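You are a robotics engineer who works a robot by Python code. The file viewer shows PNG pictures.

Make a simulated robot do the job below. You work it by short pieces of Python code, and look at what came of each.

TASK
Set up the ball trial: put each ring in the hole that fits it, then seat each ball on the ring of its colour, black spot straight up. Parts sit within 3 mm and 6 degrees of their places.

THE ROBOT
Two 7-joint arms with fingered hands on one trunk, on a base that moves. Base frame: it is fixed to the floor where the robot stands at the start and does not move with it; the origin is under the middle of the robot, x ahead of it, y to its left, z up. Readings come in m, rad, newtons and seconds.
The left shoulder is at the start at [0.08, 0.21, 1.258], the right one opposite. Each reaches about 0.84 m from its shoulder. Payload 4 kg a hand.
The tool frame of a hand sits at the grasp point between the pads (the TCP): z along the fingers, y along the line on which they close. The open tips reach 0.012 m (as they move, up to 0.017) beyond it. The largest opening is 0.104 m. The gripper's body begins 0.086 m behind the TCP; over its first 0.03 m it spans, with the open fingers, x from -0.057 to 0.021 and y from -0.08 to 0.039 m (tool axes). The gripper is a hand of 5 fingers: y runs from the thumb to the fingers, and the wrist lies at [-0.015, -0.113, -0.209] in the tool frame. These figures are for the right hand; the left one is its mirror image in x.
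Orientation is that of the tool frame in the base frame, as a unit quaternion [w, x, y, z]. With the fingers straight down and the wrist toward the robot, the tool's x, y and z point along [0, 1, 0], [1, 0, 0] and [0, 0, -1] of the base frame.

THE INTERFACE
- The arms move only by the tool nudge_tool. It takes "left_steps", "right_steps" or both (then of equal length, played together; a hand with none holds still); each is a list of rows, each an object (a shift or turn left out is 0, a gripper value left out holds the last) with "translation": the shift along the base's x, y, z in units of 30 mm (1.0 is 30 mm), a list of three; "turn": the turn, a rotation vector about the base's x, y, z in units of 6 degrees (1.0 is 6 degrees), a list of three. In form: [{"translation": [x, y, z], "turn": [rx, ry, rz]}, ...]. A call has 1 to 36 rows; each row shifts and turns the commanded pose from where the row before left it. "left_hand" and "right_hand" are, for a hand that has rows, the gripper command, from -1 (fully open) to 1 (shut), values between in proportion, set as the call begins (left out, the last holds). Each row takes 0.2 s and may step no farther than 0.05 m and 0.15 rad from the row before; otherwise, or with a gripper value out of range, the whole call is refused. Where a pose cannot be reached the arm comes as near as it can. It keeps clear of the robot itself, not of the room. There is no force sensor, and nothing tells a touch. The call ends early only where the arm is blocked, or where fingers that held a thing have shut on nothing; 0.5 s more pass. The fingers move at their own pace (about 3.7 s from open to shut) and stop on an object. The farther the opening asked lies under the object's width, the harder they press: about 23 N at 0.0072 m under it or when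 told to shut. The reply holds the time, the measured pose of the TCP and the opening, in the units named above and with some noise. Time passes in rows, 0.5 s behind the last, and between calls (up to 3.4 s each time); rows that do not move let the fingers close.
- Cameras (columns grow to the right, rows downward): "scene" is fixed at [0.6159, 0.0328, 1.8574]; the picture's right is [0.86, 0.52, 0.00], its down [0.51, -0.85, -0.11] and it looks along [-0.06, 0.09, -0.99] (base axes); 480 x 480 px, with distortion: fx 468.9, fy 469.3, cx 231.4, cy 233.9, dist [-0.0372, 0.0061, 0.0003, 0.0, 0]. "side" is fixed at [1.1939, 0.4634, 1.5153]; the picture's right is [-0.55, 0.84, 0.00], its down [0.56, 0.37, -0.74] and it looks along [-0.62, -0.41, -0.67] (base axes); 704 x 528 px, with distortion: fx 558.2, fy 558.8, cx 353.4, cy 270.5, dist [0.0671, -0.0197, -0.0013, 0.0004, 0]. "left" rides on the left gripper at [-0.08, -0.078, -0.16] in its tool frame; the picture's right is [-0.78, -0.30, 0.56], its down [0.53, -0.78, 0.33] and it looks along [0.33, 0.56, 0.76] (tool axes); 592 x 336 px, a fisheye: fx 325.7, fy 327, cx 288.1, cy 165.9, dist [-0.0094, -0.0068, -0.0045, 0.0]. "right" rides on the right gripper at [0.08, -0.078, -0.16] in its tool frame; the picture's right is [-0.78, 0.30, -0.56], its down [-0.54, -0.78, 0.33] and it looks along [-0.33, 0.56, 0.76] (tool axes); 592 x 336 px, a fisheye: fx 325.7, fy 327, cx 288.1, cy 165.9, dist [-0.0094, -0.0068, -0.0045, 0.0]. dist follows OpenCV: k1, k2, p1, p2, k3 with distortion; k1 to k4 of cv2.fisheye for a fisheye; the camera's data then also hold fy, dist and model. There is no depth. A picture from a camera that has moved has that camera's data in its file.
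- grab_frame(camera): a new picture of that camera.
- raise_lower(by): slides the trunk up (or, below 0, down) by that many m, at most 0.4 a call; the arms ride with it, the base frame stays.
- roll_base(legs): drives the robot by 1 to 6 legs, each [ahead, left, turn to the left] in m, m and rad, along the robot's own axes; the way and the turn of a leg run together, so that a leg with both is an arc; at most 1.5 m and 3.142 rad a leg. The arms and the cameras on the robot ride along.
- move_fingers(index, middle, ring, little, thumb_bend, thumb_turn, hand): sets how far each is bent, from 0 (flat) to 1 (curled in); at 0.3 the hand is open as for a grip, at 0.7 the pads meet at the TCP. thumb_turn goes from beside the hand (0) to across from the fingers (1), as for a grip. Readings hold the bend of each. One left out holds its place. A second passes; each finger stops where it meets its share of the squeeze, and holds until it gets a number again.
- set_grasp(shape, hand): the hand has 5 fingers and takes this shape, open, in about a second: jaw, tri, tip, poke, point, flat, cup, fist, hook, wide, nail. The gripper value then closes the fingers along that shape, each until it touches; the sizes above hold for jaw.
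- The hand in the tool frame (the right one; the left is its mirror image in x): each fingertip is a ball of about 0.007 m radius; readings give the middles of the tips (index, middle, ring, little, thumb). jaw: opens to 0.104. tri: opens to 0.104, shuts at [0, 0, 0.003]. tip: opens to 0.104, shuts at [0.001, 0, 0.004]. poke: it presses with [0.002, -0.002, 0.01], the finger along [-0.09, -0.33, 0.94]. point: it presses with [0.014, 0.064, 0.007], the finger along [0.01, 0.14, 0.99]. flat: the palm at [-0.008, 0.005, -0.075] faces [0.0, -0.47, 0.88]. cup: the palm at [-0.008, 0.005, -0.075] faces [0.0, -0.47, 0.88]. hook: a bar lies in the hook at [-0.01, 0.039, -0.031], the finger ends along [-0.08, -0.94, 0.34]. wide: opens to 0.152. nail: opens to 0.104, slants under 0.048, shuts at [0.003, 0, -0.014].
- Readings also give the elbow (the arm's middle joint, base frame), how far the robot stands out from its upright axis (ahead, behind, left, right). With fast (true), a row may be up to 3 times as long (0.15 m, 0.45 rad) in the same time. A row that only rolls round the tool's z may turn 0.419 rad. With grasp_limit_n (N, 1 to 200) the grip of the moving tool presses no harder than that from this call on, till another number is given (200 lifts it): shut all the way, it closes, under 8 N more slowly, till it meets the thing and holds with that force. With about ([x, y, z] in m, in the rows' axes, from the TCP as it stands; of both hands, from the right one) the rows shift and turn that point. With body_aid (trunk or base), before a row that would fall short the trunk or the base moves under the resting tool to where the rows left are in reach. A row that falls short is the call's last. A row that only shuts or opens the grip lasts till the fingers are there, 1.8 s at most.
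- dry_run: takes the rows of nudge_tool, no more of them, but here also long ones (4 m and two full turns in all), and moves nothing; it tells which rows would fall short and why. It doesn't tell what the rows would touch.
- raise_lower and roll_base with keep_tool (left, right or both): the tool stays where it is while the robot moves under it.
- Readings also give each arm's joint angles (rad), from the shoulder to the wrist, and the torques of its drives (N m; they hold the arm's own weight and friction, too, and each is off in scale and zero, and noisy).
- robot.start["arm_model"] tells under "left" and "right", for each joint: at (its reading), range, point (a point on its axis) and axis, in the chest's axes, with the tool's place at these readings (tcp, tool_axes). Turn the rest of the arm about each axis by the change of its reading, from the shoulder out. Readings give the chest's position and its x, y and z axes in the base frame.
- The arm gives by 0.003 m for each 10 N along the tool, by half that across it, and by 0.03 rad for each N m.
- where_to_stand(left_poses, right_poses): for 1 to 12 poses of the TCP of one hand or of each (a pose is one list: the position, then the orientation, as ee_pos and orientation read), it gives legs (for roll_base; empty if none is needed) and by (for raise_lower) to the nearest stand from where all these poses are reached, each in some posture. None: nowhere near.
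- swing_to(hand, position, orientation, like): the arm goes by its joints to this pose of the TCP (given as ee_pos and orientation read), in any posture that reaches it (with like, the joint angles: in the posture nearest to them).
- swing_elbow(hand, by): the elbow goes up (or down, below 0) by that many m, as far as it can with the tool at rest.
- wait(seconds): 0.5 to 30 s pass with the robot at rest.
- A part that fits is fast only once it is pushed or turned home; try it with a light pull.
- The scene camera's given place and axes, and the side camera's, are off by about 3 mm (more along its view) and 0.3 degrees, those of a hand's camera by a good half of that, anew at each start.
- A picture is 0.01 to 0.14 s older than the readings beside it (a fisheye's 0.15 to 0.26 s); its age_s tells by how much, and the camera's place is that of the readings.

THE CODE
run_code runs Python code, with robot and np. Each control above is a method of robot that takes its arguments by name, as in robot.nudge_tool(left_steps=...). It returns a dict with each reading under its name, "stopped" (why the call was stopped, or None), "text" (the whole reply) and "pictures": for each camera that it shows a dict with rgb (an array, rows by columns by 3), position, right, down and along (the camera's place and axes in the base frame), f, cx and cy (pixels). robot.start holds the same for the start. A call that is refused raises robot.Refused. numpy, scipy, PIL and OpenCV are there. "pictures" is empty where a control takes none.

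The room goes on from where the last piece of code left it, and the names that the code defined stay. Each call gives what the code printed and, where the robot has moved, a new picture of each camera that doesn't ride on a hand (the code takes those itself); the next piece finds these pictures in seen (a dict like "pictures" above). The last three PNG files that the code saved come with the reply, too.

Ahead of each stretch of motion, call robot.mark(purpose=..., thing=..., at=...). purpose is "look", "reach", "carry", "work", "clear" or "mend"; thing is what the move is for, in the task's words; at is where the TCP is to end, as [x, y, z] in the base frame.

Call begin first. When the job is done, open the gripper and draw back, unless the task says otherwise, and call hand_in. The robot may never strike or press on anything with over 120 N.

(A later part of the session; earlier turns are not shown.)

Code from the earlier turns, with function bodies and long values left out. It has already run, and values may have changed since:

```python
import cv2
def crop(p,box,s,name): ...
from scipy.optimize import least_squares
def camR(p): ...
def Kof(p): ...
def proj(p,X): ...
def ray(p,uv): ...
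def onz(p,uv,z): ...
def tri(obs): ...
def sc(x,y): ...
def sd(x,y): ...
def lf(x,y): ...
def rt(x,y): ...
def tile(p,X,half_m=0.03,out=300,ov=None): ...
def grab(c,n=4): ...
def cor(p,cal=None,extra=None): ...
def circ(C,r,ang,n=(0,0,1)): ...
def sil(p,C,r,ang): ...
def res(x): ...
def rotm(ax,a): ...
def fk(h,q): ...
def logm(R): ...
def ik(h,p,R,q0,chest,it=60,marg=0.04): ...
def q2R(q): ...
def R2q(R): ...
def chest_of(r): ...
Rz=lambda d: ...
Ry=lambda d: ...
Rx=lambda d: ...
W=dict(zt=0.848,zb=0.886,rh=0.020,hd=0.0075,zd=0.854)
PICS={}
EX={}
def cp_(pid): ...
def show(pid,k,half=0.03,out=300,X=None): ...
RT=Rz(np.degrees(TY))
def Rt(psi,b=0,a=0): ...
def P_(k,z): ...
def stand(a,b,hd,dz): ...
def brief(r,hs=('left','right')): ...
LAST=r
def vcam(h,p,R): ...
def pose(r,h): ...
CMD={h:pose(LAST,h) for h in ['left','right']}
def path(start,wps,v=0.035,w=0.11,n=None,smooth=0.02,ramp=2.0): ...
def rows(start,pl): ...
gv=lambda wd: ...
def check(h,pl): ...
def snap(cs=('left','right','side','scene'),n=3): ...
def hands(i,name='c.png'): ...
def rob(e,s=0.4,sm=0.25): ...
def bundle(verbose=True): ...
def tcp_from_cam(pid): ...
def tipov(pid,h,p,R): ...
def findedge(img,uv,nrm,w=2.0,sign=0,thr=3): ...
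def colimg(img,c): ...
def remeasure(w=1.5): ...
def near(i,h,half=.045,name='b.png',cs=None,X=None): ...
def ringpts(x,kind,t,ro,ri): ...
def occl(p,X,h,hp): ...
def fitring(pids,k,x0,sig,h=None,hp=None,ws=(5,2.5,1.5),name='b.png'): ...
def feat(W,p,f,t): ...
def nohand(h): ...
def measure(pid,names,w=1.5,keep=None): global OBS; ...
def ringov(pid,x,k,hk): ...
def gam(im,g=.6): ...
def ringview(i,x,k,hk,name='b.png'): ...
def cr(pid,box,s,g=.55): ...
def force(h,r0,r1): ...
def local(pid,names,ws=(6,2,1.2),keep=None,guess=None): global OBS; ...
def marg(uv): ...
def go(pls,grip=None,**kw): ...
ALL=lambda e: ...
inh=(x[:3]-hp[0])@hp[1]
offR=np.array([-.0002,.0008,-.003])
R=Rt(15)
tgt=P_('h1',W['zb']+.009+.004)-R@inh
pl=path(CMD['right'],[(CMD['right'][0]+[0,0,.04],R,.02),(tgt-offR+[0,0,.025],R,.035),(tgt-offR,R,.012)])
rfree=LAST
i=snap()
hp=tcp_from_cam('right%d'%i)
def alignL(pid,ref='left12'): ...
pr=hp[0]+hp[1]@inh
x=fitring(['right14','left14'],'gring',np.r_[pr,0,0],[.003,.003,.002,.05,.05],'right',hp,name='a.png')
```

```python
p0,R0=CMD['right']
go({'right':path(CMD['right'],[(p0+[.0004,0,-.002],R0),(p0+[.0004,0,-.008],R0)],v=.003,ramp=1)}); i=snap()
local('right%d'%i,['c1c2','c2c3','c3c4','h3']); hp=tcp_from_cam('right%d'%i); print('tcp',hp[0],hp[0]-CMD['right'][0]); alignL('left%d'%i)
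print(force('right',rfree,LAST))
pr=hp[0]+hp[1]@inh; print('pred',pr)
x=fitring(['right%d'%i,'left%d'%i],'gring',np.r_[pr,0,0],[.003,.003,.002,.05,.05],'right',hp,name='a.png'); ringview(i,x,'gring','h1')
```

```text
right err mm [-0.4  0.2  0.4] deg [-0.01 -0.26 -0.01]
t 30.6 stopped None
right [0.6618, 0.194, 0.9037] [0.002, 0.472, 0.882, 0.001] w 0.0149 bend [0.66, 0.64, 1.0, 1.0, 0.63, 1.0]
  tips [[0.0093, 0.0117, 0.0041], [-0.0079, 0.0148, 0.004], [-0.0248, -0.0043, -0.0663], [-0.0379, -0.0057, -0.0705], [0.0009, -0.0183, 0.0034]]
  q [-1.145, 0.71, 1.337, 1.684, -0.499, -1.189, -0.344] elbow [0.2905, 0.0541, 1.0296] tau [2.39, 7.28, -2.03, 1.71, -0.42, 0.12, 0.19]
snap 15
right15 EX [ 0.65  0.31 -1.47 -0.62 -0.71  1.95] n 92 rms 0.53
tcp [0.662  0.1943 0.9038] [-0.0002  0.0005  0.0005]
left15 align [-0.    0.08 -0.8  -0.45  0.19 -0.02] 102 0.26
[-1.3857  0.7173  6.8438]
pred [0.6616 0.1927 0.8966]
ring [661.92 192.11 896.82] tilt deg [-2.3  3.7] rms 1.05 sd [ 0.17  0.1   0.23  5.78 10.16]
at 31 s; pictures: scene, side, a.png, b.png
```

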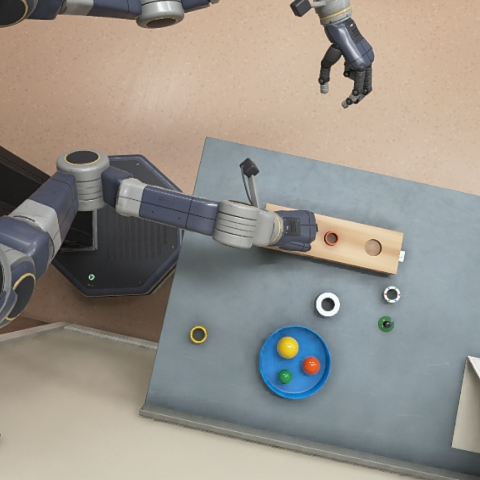

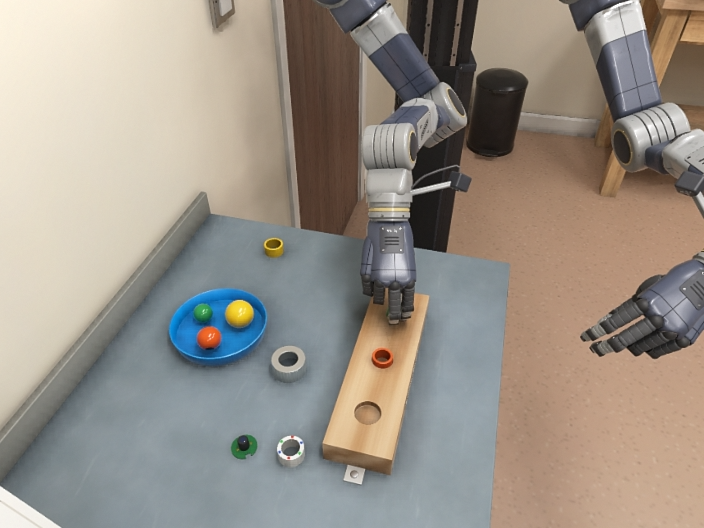

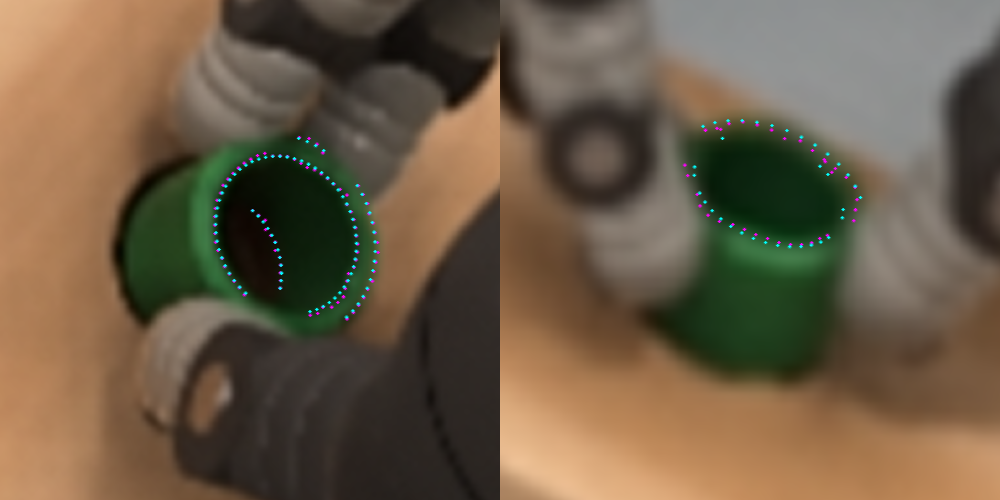

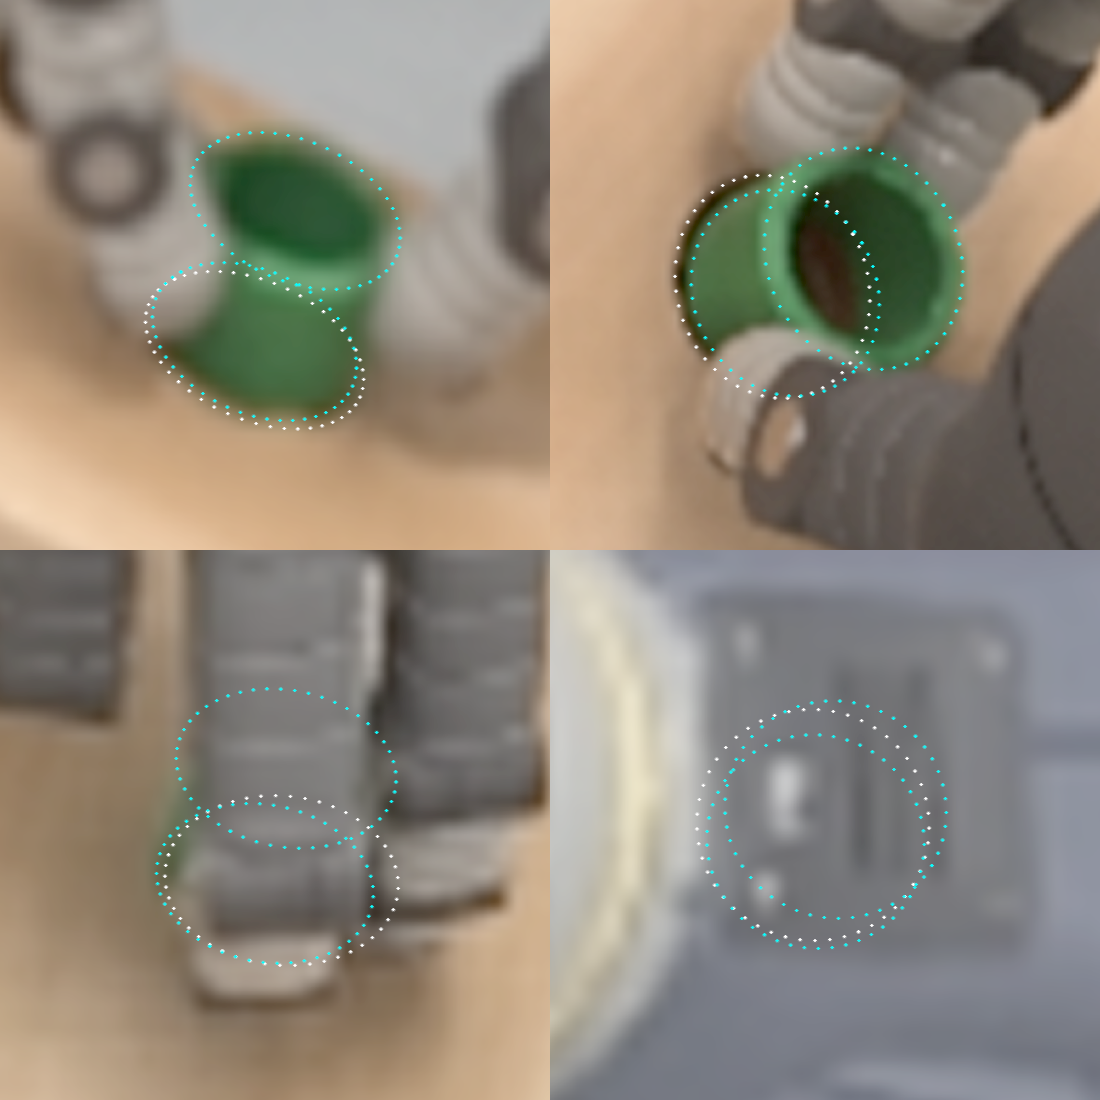

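```python
p0,R0=CMD['right']; d=np.array([-.0009,.0011,0])
go({'right':[(p0+[0,0,.0018],R0),(p0+d*.6+[0,0,.0024],R0),(p0+d+[0,0,.0024],R0),(p0+d+[0,0,.001],R0),(p0+d+[0,0,-.0005],R0)]}); i=snap()
local('right%d'%i,['c1c2','c2c3','c3c4','h3']); hp=tcp_from_cam('right%d'%i); print('tcp',hp[0],hp[0]-CMD['right'][0]); alignL('left%d'%i)
print(force('right',rfree,LAST))
pr=hp[0]+hp[1]@inh; print('pred',pr)
x=fitring(['right%d'%i,'left%d'%i],'gring',np.r_[pr,0,0],[.003,.003,.002,.05,.05],'right',hp,name='a.png'); ringview(i,x,'gring','h1')
```

```text
right err mm [-0.3  0.1 -0.1] deg [-0.01 -0.26 -0.01]
t 32.0 stopped None
right [0.661, 0.195, 0.9027] [0.002, 0.472, 0.882, 0.001] w 0.0149 bend [0.66, 0.64, 1.0, 1.0, 0.63, 1.0]
  tips [[0.0093, 0.0117, 0.0041], [-0.0079, 0.0148, 0.004], [-0.0248, -0.0043, -0.0663], [-0.0379, -0.0057, -0.0705], [0.0009, -0.0183, 0.0034]]
  q [-1.147, 0.709, 1.335, 1.681, -0.503, -1.187, -0.337] elbow [0.2913, 0.0525, 1.0276] tau [2.54, 8.04, -2.57, 1.88, -0.4, 0.2, 0.2]
snap 16
right16 EX [-0.22  0.22 -0.44 -0.5   0.75  2.13] n 90 rms 0.46
tcp [0.6614 0.1955 0.9032] [0.0001 0.0006 0.0004]
left16 align [-0.15 -0.12 -0.36 -0.36  0.13 -0.16] 102 0.25
[-1.2129  0.8462  5.1599]
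pred [0.6609 0.1939 0.896 ]
ring [661.94 192.67 896.02] tilt deg [-4.1  9.8] rms 1.01 sd [ 0.14  0.11  0.18  5.85 10.48]
at 32 s; pictures: scene, side, a.png, b.png
```

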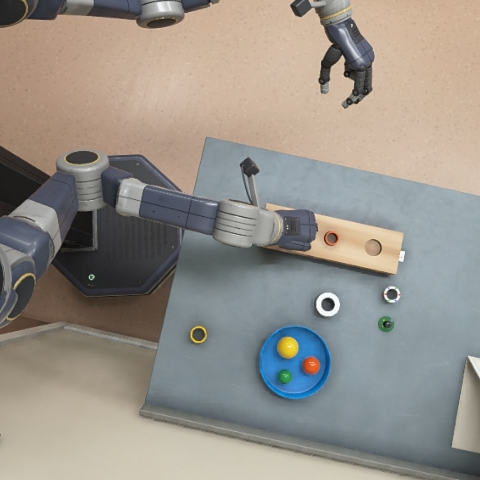

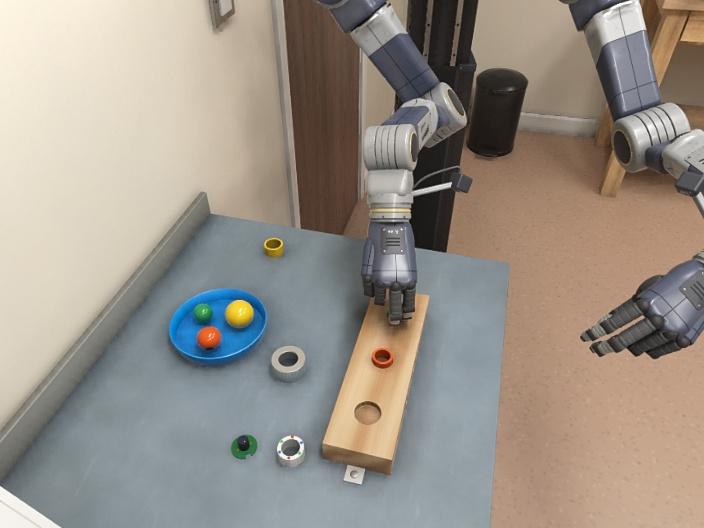

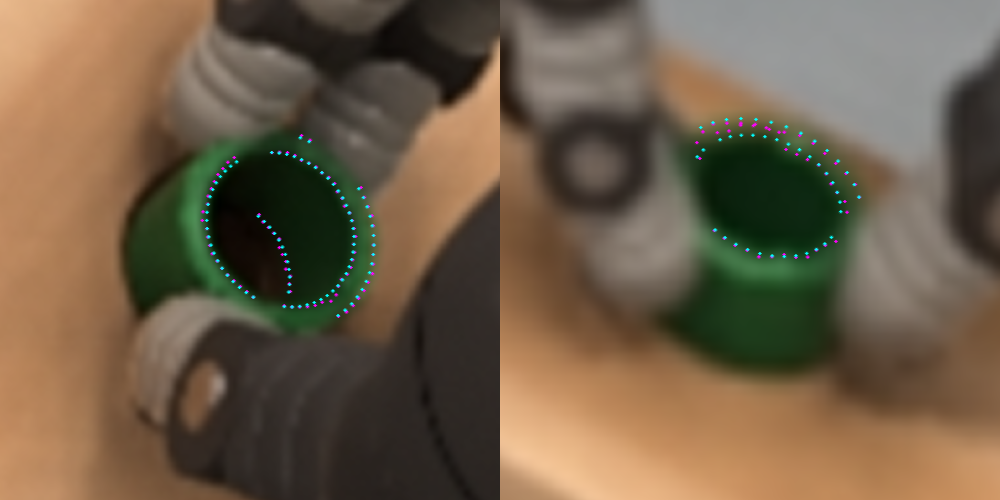

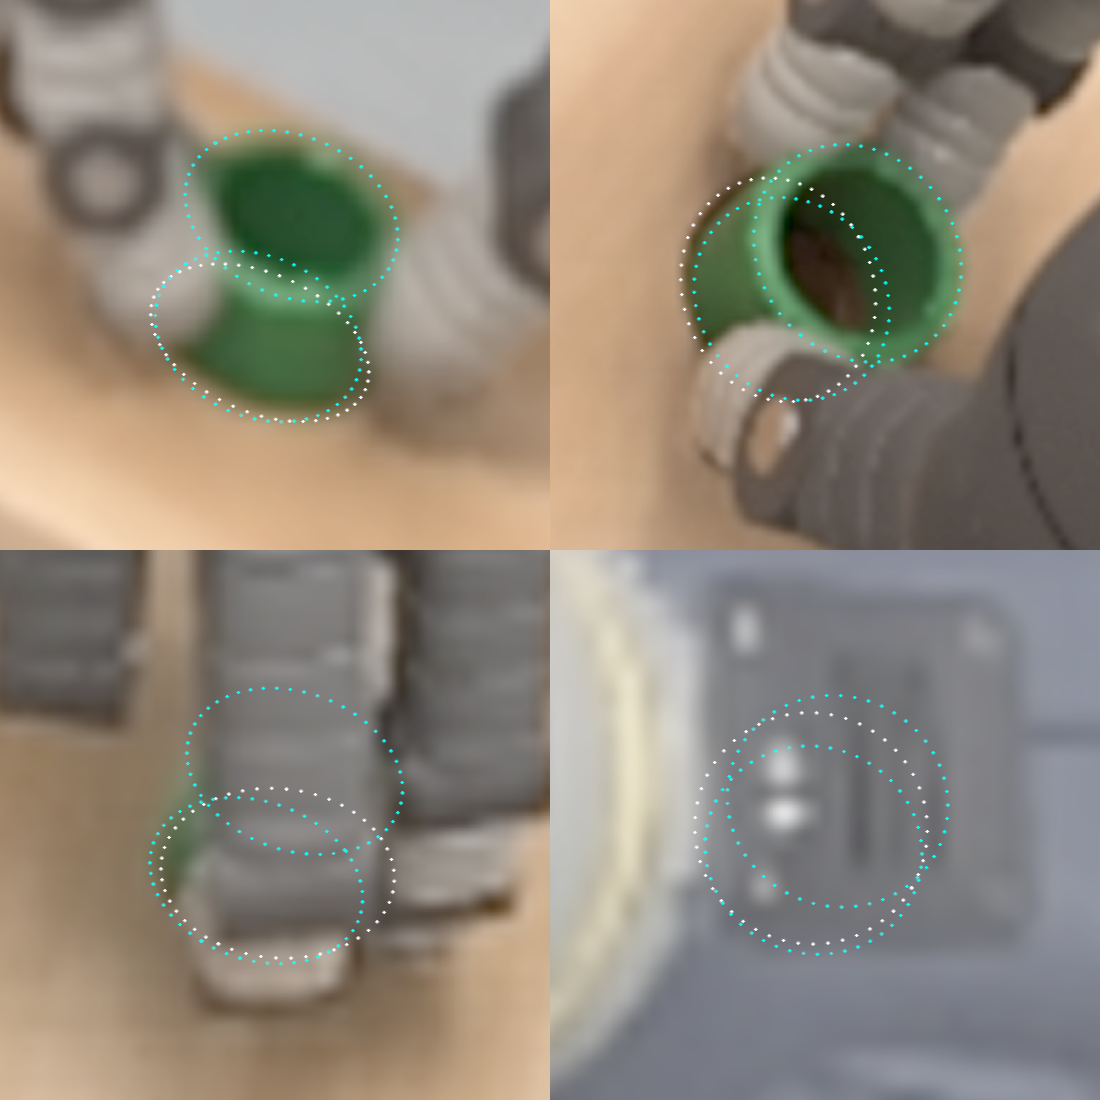

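```python
def rot_to(a,b):
    a=np.array(a,float)/np.linalg.norm(a); b=np.array(b,float)/np.linalg.norm(b); v=np.cross(a,b); s=np.linalg.norm(v)
    return np.eye(3) if s<1e-9 else rotm(v/s,np.arctan2(s,a@b))
Q_=rot_to(np.r_[x[3:],1],[0,0,1]); inh=(x[:3]-hp[0])@hp[1]; offR=np.array([-.0003,.0004,-.0024])
p0,R0=CMD['right']; R=Q_@R0; tgt=P_('h1',W['zb']+.009+.0018)-Q_@hp[1]@inh
print(tgt-offR-p0)
robot.mark(purpose='mend',thing='green ring',at=tgt.tolist())
go({'right':path(CMD['right'],[(p0+[0,0,.0045],R0,.003),(tgt-offR,R)],w=.07,ramp=1)}); rfree2=LAST; i=snap()
local('right%d'%i,['c1c2','c2c3','c3c4','h3']); hp=tcp_from_cam('right%d'%i); print('tcp',hp[0],hp[0]-CMD['right'][0]); alignL('left%d'%i)
print(force('right',rfree,LAST))
pr=hp[0]+hp[1]@inh; print('pred',pr)
x=fitring(['right%d'%i,'left%d'%i],'gring',np.r_[pr,0,0],[.003,.003,.002,.05,.05],'right',hp,name='a.png'); ringview(i,x,'gring','h1')
```

```text
[ 0.0001 -0.0008  0.0061]
right err mm [ 0.1 -0.7 -1.4] deg [ 0.16 -0.11  0.07]
t 33.3 stopped None
right [0.6615, 0.1934, 0.9075] [-0.071, 0.469, 0.878, 0.059] w 0.0147 bend [0.66, 0.64, 1.0, 1.0, 0.63, 1.0]
  tips [[0.0093, 0.0117, 0.0041], [-0.0079, 0.0148, 0.004], [-0.0248, -0.0043, -0.0663], [-0.0379, -0.0057, -0.0705], [0.0009, -0.0183, 0.0034]]
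  q [-1.103, 0.703, 1.421, 1.728, -0.265, -1.236, -0.428] elbow [0.2984, 0.0585, 1.0275] tau [1.76, 9.06, -3.91, 3.38, 0.48, 0.45, 0.21]
snap 17
right17 EX [-1.55  0.15  0.25  1.13  2.98  6.3 ] n 91 rms 0.66
tcp [0.6618 0.1931 0.9059] [ 0.0005 -0.001  -0.003 ]
left17 align [-0.01 -0.31 -0.03 -0.1   0.1   0.02] 104 0.21
[ 0.2624 -0.2923  0.0764]
pred [0.6618 0.1915 0.8983]
ring [661.49 192.32 897.44] tilt deg [ 4.1 -6.9] rms 0.92 sd [0.1  0.07 0.14 6.3  8.95]
at 33 s; pictures: scene, side, a.png, b.png
```

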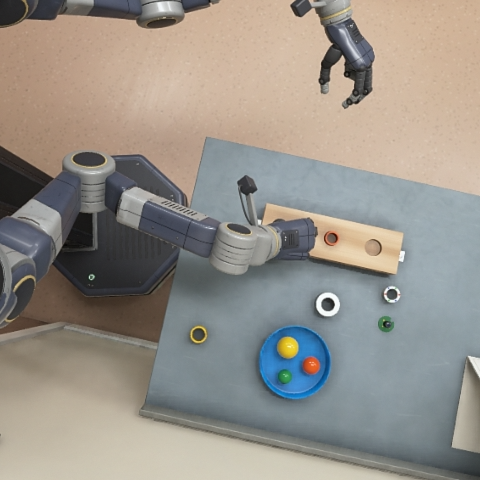

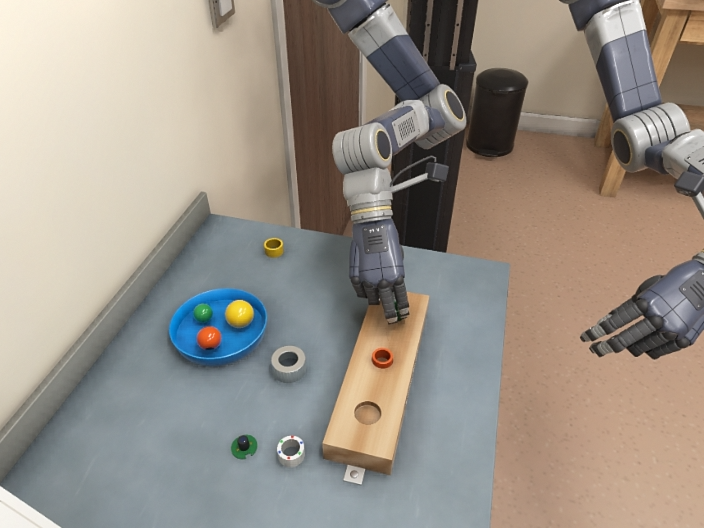

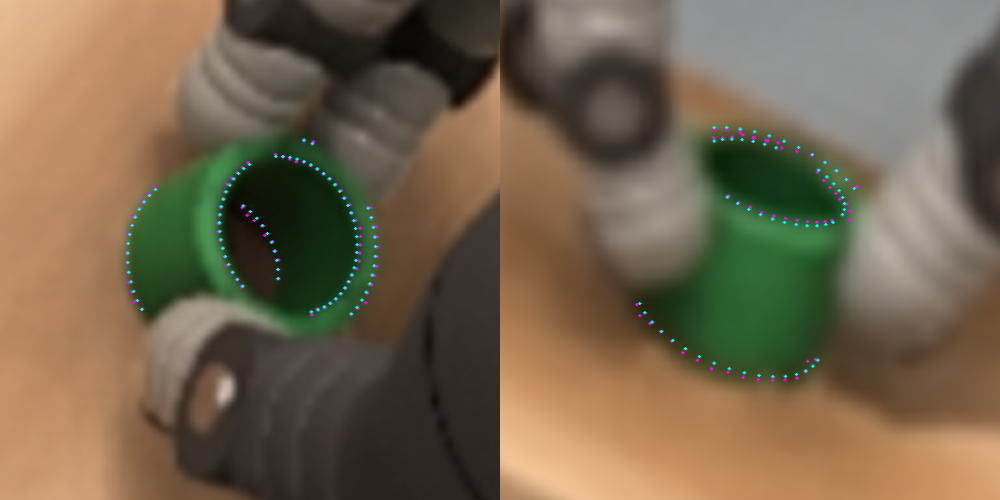

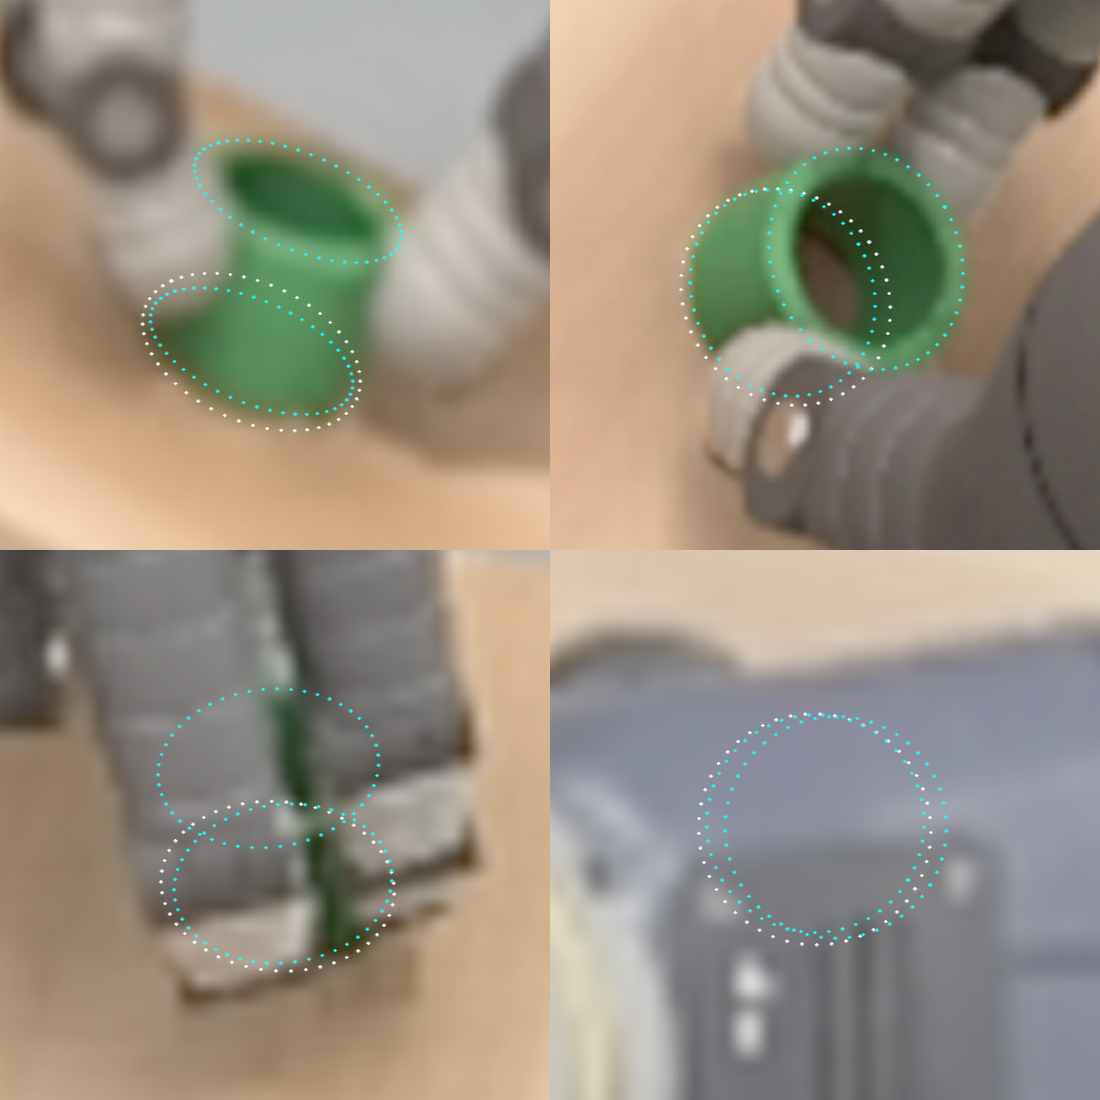

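```python
n_=np.r_[x[3:],1]; n_/=np.linalg.norm(n_); bot=x[:3]-n_*.009; Q_=rot_to(n_,[0,0,1]); p0,R0=CMD['right']; o_=hp[0]-p0
p1=P_('h1',bot[2]-.0005)+Q_@(hp[0]-bot)-o_*.5-offR*.5; print(bot,p1-p0)
robot.mark(purpose='carry',thing='green ring',at=(p1+offR-[0,0,.003]).tolist())
go({'right':path(CMD['right'],[(p1,Q_@R0),(p1-[0,0,.0033],Q_@R0,.002)],w=.05,ramp=1)}); i=snap()
local('right%d'%i,['c1c2','c2c3','c3c4','h3']); hp=tcp_from_cam('right%d'%i); print('tcp',hp[0],hp[0]-CMD['right'][0]); alignL('left%d'%i)
print(force('right',rfree,LAST))
pr=hp[0]+hp[1]@[-.0011,-.0013,.0075]; print('pred',pr)
x=fitring(['right%d'%i,'left%d'%i],'gring',np.r_[pr,0,0],[.003,.003,.002,.05,.05],'right',hp,name='a.png'); ringview(i,x,'gring','h1')
```

```text
[0.6609 0.1934 0.8885] [-0.0006  0.0009 -0.0008]
right err mm [ 0.1 -0.9 -0.5] deg [-0.15 -0.26 -0.16]
t 34.7 stopped None
right [0.6609, 0.1941, 0.9042] [-0.009, 0.472, 0.881, 0.021] w 0.0159 bend [0.66, 0.64, 1.0, 1.0, 0.62, 1.0]
  tips [[0.0093, 0.0117, 0.0041], [-0.0079, 0.0148, 0.004], [-0.0248, -0.0043, -0.0663], [-0.0379, -0.0057, -0.0705], [0.0009, -0.0183, 0.0034]]
  q [-1.157, 0.696, 1.365, 1.707, -0.438, -1.182, -0.358] elbow [0.2882, 0.0504, 1.0281] tau [0.94, 7.97, -2.49, 2.16, 0.1, -0.03, 0.14]
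snap 18
right18 EX [ 0.63 -0.02  1.72  1.77  2.44  0.91] n 86 rms 0.52
tcp [0.6614 0.1949 0.9045] [ 0.0006 -0.0002 -0.0002]
left18 align [ 0.09 -0.24 -0.31 -0.24  0.09 -0.02] 102 0.25
[ 1.0153 -0.2706  4.9073]
pred [0.6609 0.1936 0.8969]
ring [660.81 193.33 897.65] tilt deg [ 1.6 -1.5] rms 0.91 sd [0.11 0.06 0.14 4.72 6.4 ]
at 35 s; pictures: scene, side, a.png, b.png
```

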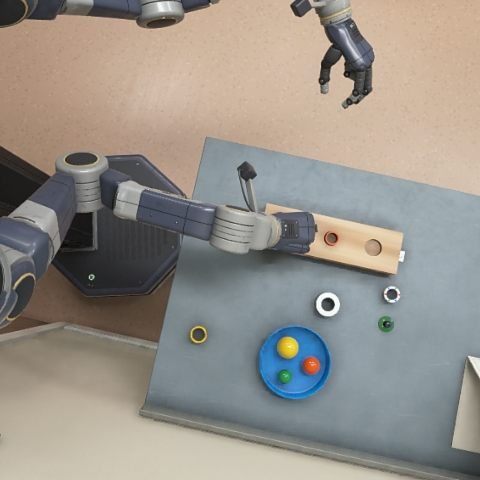

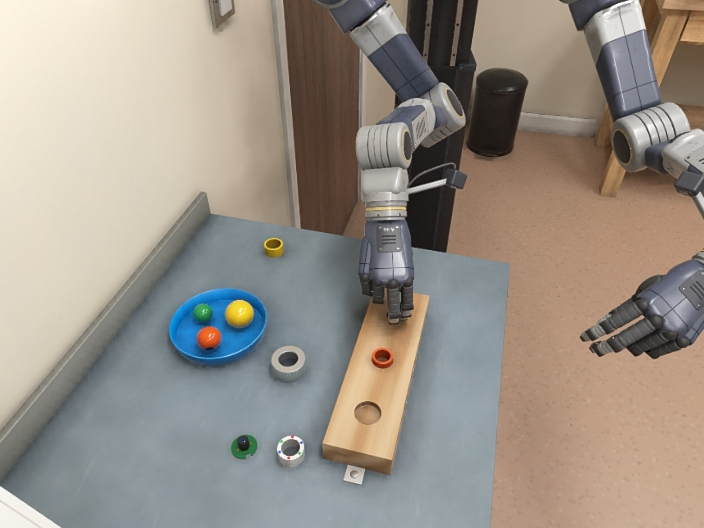

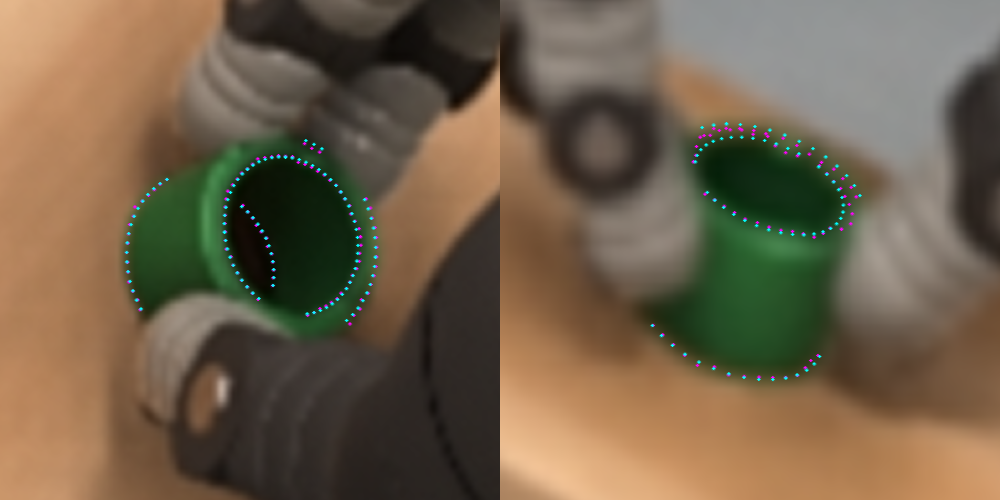

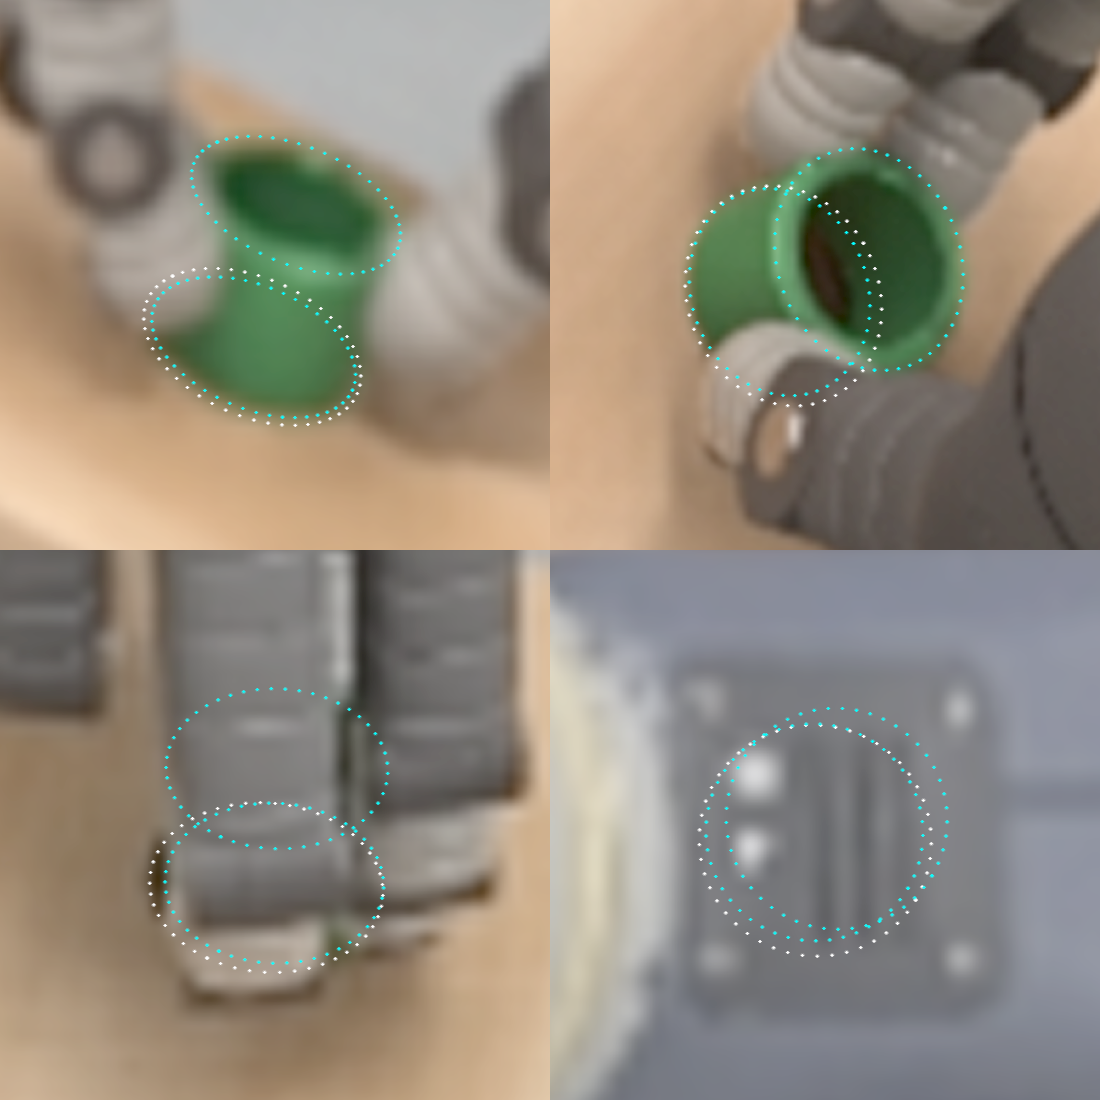

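```python
p0,R0=CMD['right']; d=np.array([.0009,-.0009,0])
robot.mark(purpose='mend',thing='green ring',at=(p0+d+offR).tolist())
go({'right':[(p0+[0,0,.003],R0),(p0+d*.3+[0,0,.0032],R0),(p0+d+[0,0,.0032],R0)]}); i=snap()
def meas_g(i):
    global hp,x
    local('right%d'%i,['c1c2','c2c3','c3c4','h3']); hp=tcp_from_cam('right%d'%i); print('tcp',hp[0],hp[0]-CMD['right'][0]); alignL('left%d'%i)
    print(force('right',rfree,LAST))
    pr=hp[0]+hp[1]@[-.0011,-.0013,.0075]; print('pred',pr)
    x=fitring(['right%d'%i,'left%d'%i],'gring',np.r_[pr,0,0],[.003,.003,.002,.05,.05],'right',hp,name='a.png'); ringview(i,x,'gring','h1')
    print('bottom offset',1000*(x[:3]-.009*np.r_[x[3:],1]-P_('h1',W['zb'])))
meas_g(i)
```

```text
right err mm [-0.9 -0.9 -2.5] deg [-0.14 -0.   -0.1 ]
t 35.3 stopped None
right [0.6608, 0.1932, 0.9054] [-0.011, 0.472, 0.882, 0.02] w 0.0159 bend [0.66, 0.64, 1.0, 1.0, 0.62, 1.0]
  tips [[0.0093, 0.0117, 0.0041], [-0.0079, 0.0148, 0.004], [-0.0248, -0.0043, -0.0663], [-0.0379, -0.0057, -0.0705], [0.0009, -0.0183, 0.0034]]
  q [-1.155, 0.698, 1.361, 1.709, -0.44, -1.187, -0.36] elbow [0.289, 0.0523, 1.0249] tau [1.31, 8.55, -3.7, 3.1, 0.2, 0.52, 0.23]
snap 19
right19 EX [-0.05 -0.48  0.05 -0.97  1.63  2.51] n 88 rms 0.42
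tcp [0.6612 0.1945 0.9049] [-0.0005  0.0003 -0.003 ]
left19 align [-0.2  -0.04  0.21 -0.12 -0.13  0.53] 102 0.15
[ 0.0045 -0.4711  1.3976]
pred [0.6607 0.1931 0.8973]
ring [660.83 193.08 897.75] tilt deg [ 1.4 -2.3] rms 1.01 sd [0.11 0.06 0.15 4.78 6.89]
bottom offset [-0.5069  0.5219  0.6621]
at 35 s; pictures: scene, side, a.png, b.png
```

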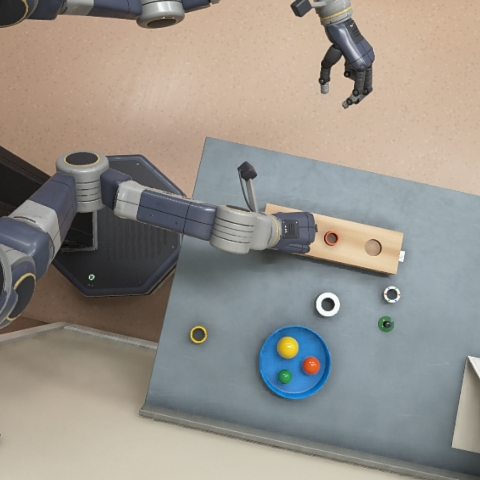

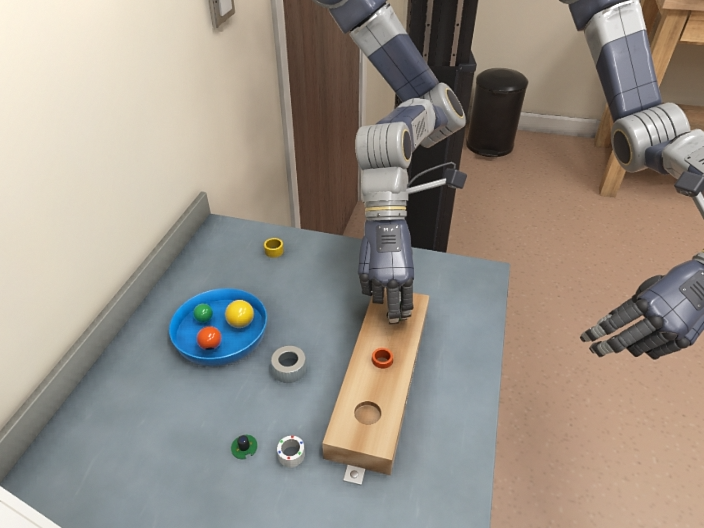

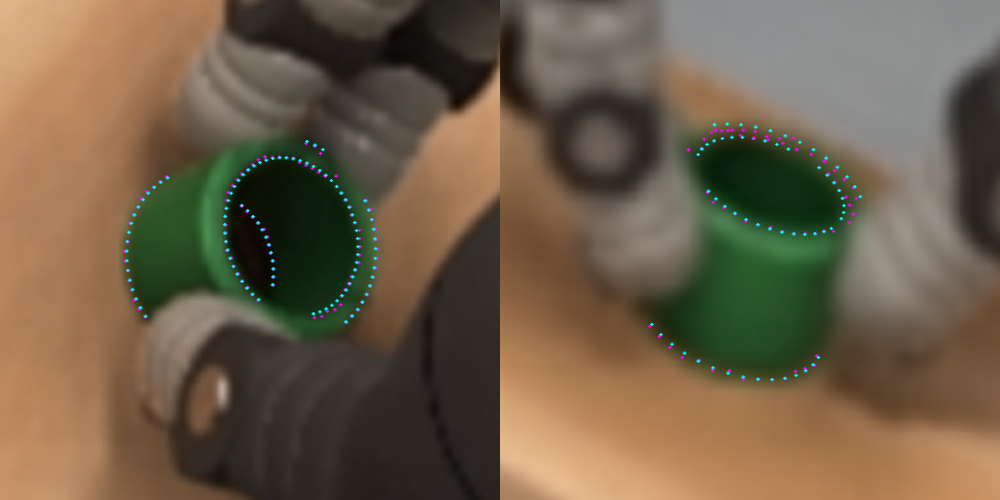

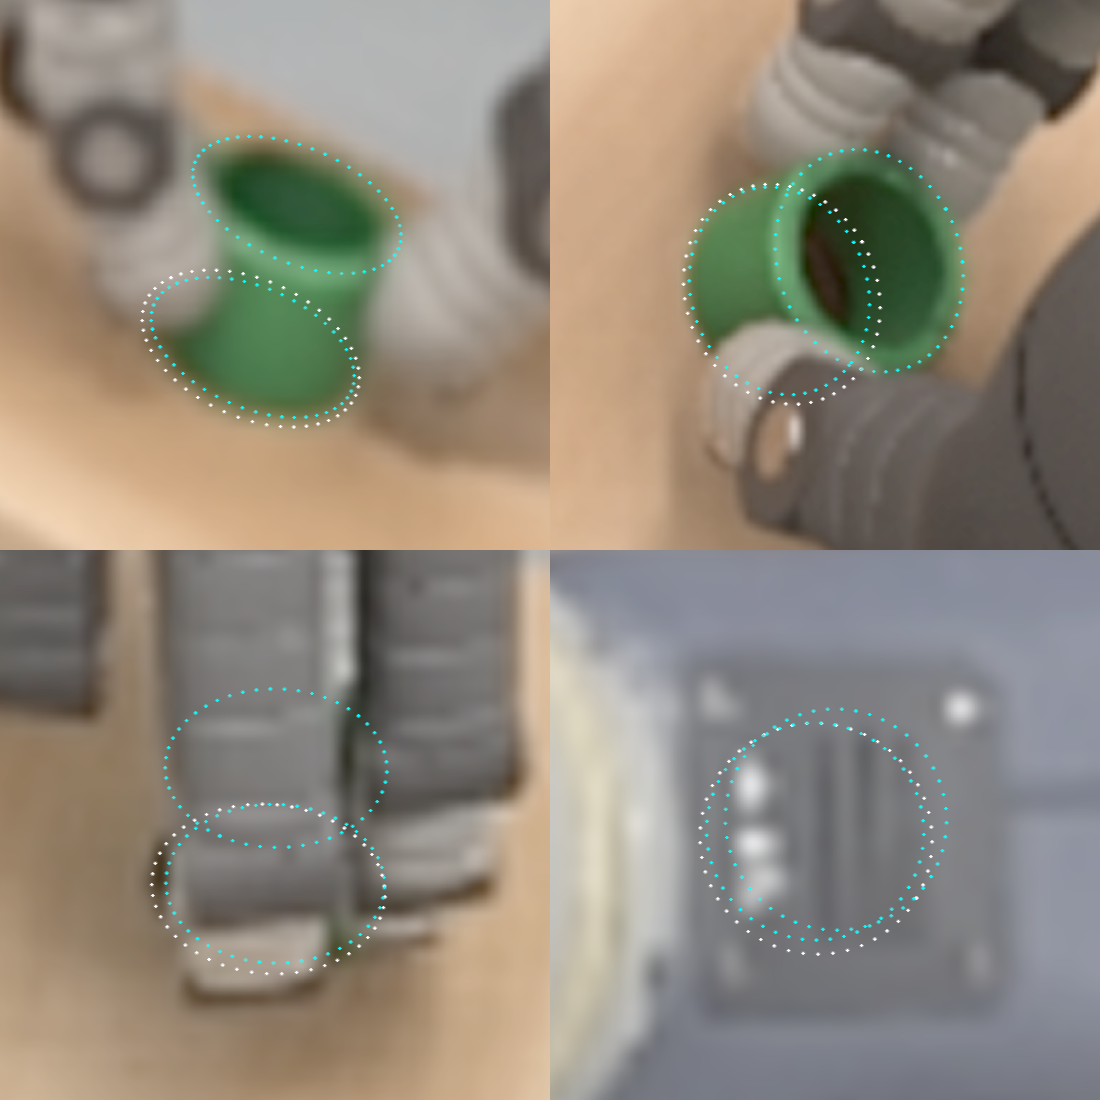

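```python
p0,R0=CMD['right']; d=np.array([.0005,-.0006,0])
go({'right':[(p0+d*.5+[0,0,.0007],R0),(p0+d+[0,0,.0007],R0)]}); i=snap(); meas_g(i)
```

```text
right err mm [-0.4 -0.6 -2.5] deg [-0.14 -0.   -0.1 ]
t 35.9 stopped None
right [0.6618, 0.1929, 0.9061] [-0.011, 0.472, 0.882, 0.02] w 0.0159 bend [0.66, 0.64, 1.0, 1.0, 0.62, 1.0]
  tips [[0.0093, 0.0117, 0.0041], [-0.0079, 0.0148, 0.004], [-0.0248, -0.0043, -0.0663], [-0.0379, -0.0057, -0.0705], [0.0009, -0.0183, 0.0034]]
  q [-1.152, 0.698, 1.361, 1.71, -0.438, -1.19, -0.361] elbow [0.289, 0.0523, 1.0249] tau [1.61, 8.97, -4.09, 3.34, 0.28, 0.53, 0.18]
snap 20
right20 EX [-0.16 -0.79  0.03 -1.46  1.62  3.63] n 87 rms 0.48
tcp [0.6613 0.1939 0.9051] [-0.0009  0.0003 -0.0035]
left20 align [-0.12 -0.26 -0.11 -0.08  0.08 -0.03] 103 0.22
[ 0.2141 -0.1382  0.0156]
pred [0.6608 0.1925 0.8975]
ring [661.13 192.45 897.46] tilt deg [ 1.4 -2.5] rms 1.07 sd [0.12 0.07 0.16 5.24 7.59]
bottom offset [-0.2053 -0.0737  0.3737]
at 36 s; pictures: scene, side, a.png, b.png
```

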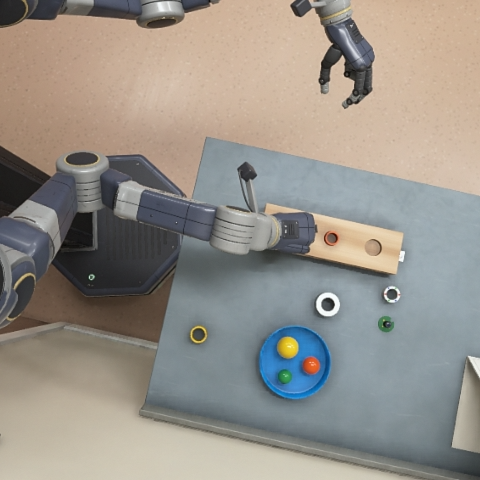

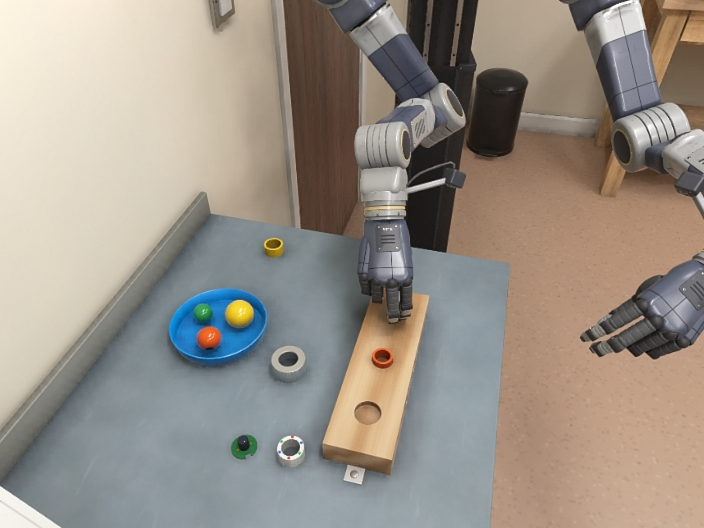

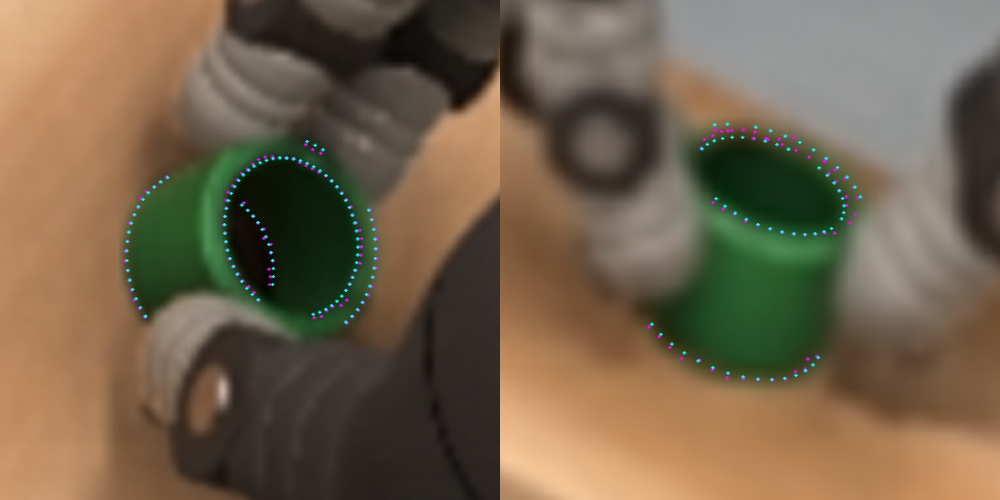

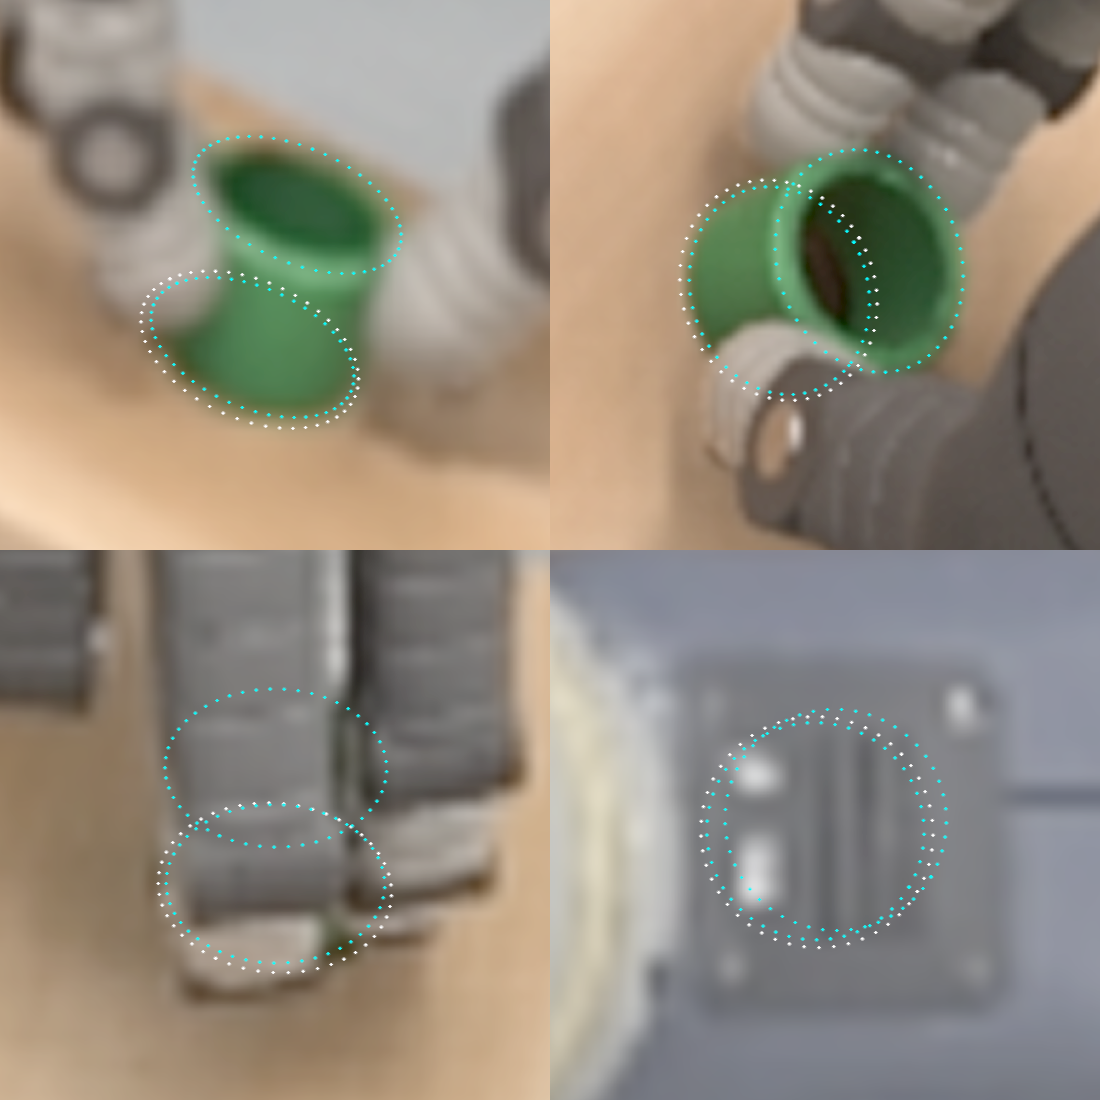

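```python
p0,R0=CMD['right']; d=np.array([.0001,-.0002,0])
robot.mark(purpose='carry',thing='green ring',at=(p0+d+offR-[0,0,.0045]).tolist())
go({'right':[(p0+d-[0,0,.0015],R0),(p0+d-[0,0,.003],R0),(p0+d-[0,0,.0045],R0)]}); i=snap(); meas_g(i)
```

```text
right err mm [-0.8  0.6 -0.4] deg [-0.25 -0.21 -0.01]
t 36.7 stopped None
right [0.6615, 0.1939, 0.9037] [-0.009, 0.471, 0.882, 0.02] w 0.0162 bend [0.65, 0.64, 1.0, 1.0, 0.62, 1.0]
  tips [[0.0087, 0.013, 0.0036], [-0.0079, 0.0148, 0.004], [-0.0248, -0.0043, -0.0663], [-0.0379, -0.0057, -0.0705], [0.0009, -0.0183, 0.0034]]
  q [-1.154, 0.693, 1.363, 1.705, -0.433, -1.182, -0.36] elbow [0.2908, 0.0517, 1.025] tau [2.17, 8.06, -2.96, 2.26, -0.15, 0.35, 0.22]
snap 21
right21 EX [ 0.13  0.25 -0.64  0.57  0.77  2.08] n 90 rms 0.54
tcp [0.6619 0.1938 0.9036] [-0.0004  0.0005 -0.0005]
left21 align [-0.01 -0.13 -0.31 -0.28  0.16 -0.02] 101 0.26
[-1.1362  0.0554  4.2125]
pred [0.6614 0.1925 0.896 ]
ring [661.44 191.93 897.06] tilt deg [-0.2  2.7] rms 1.01 sd [0.13 0.08 0.17 5.27 9.36]
bottom offset [ 0.353  -1.412  -0.0241]
at 37 s; pictures: scene, side, a.png, b.png
```

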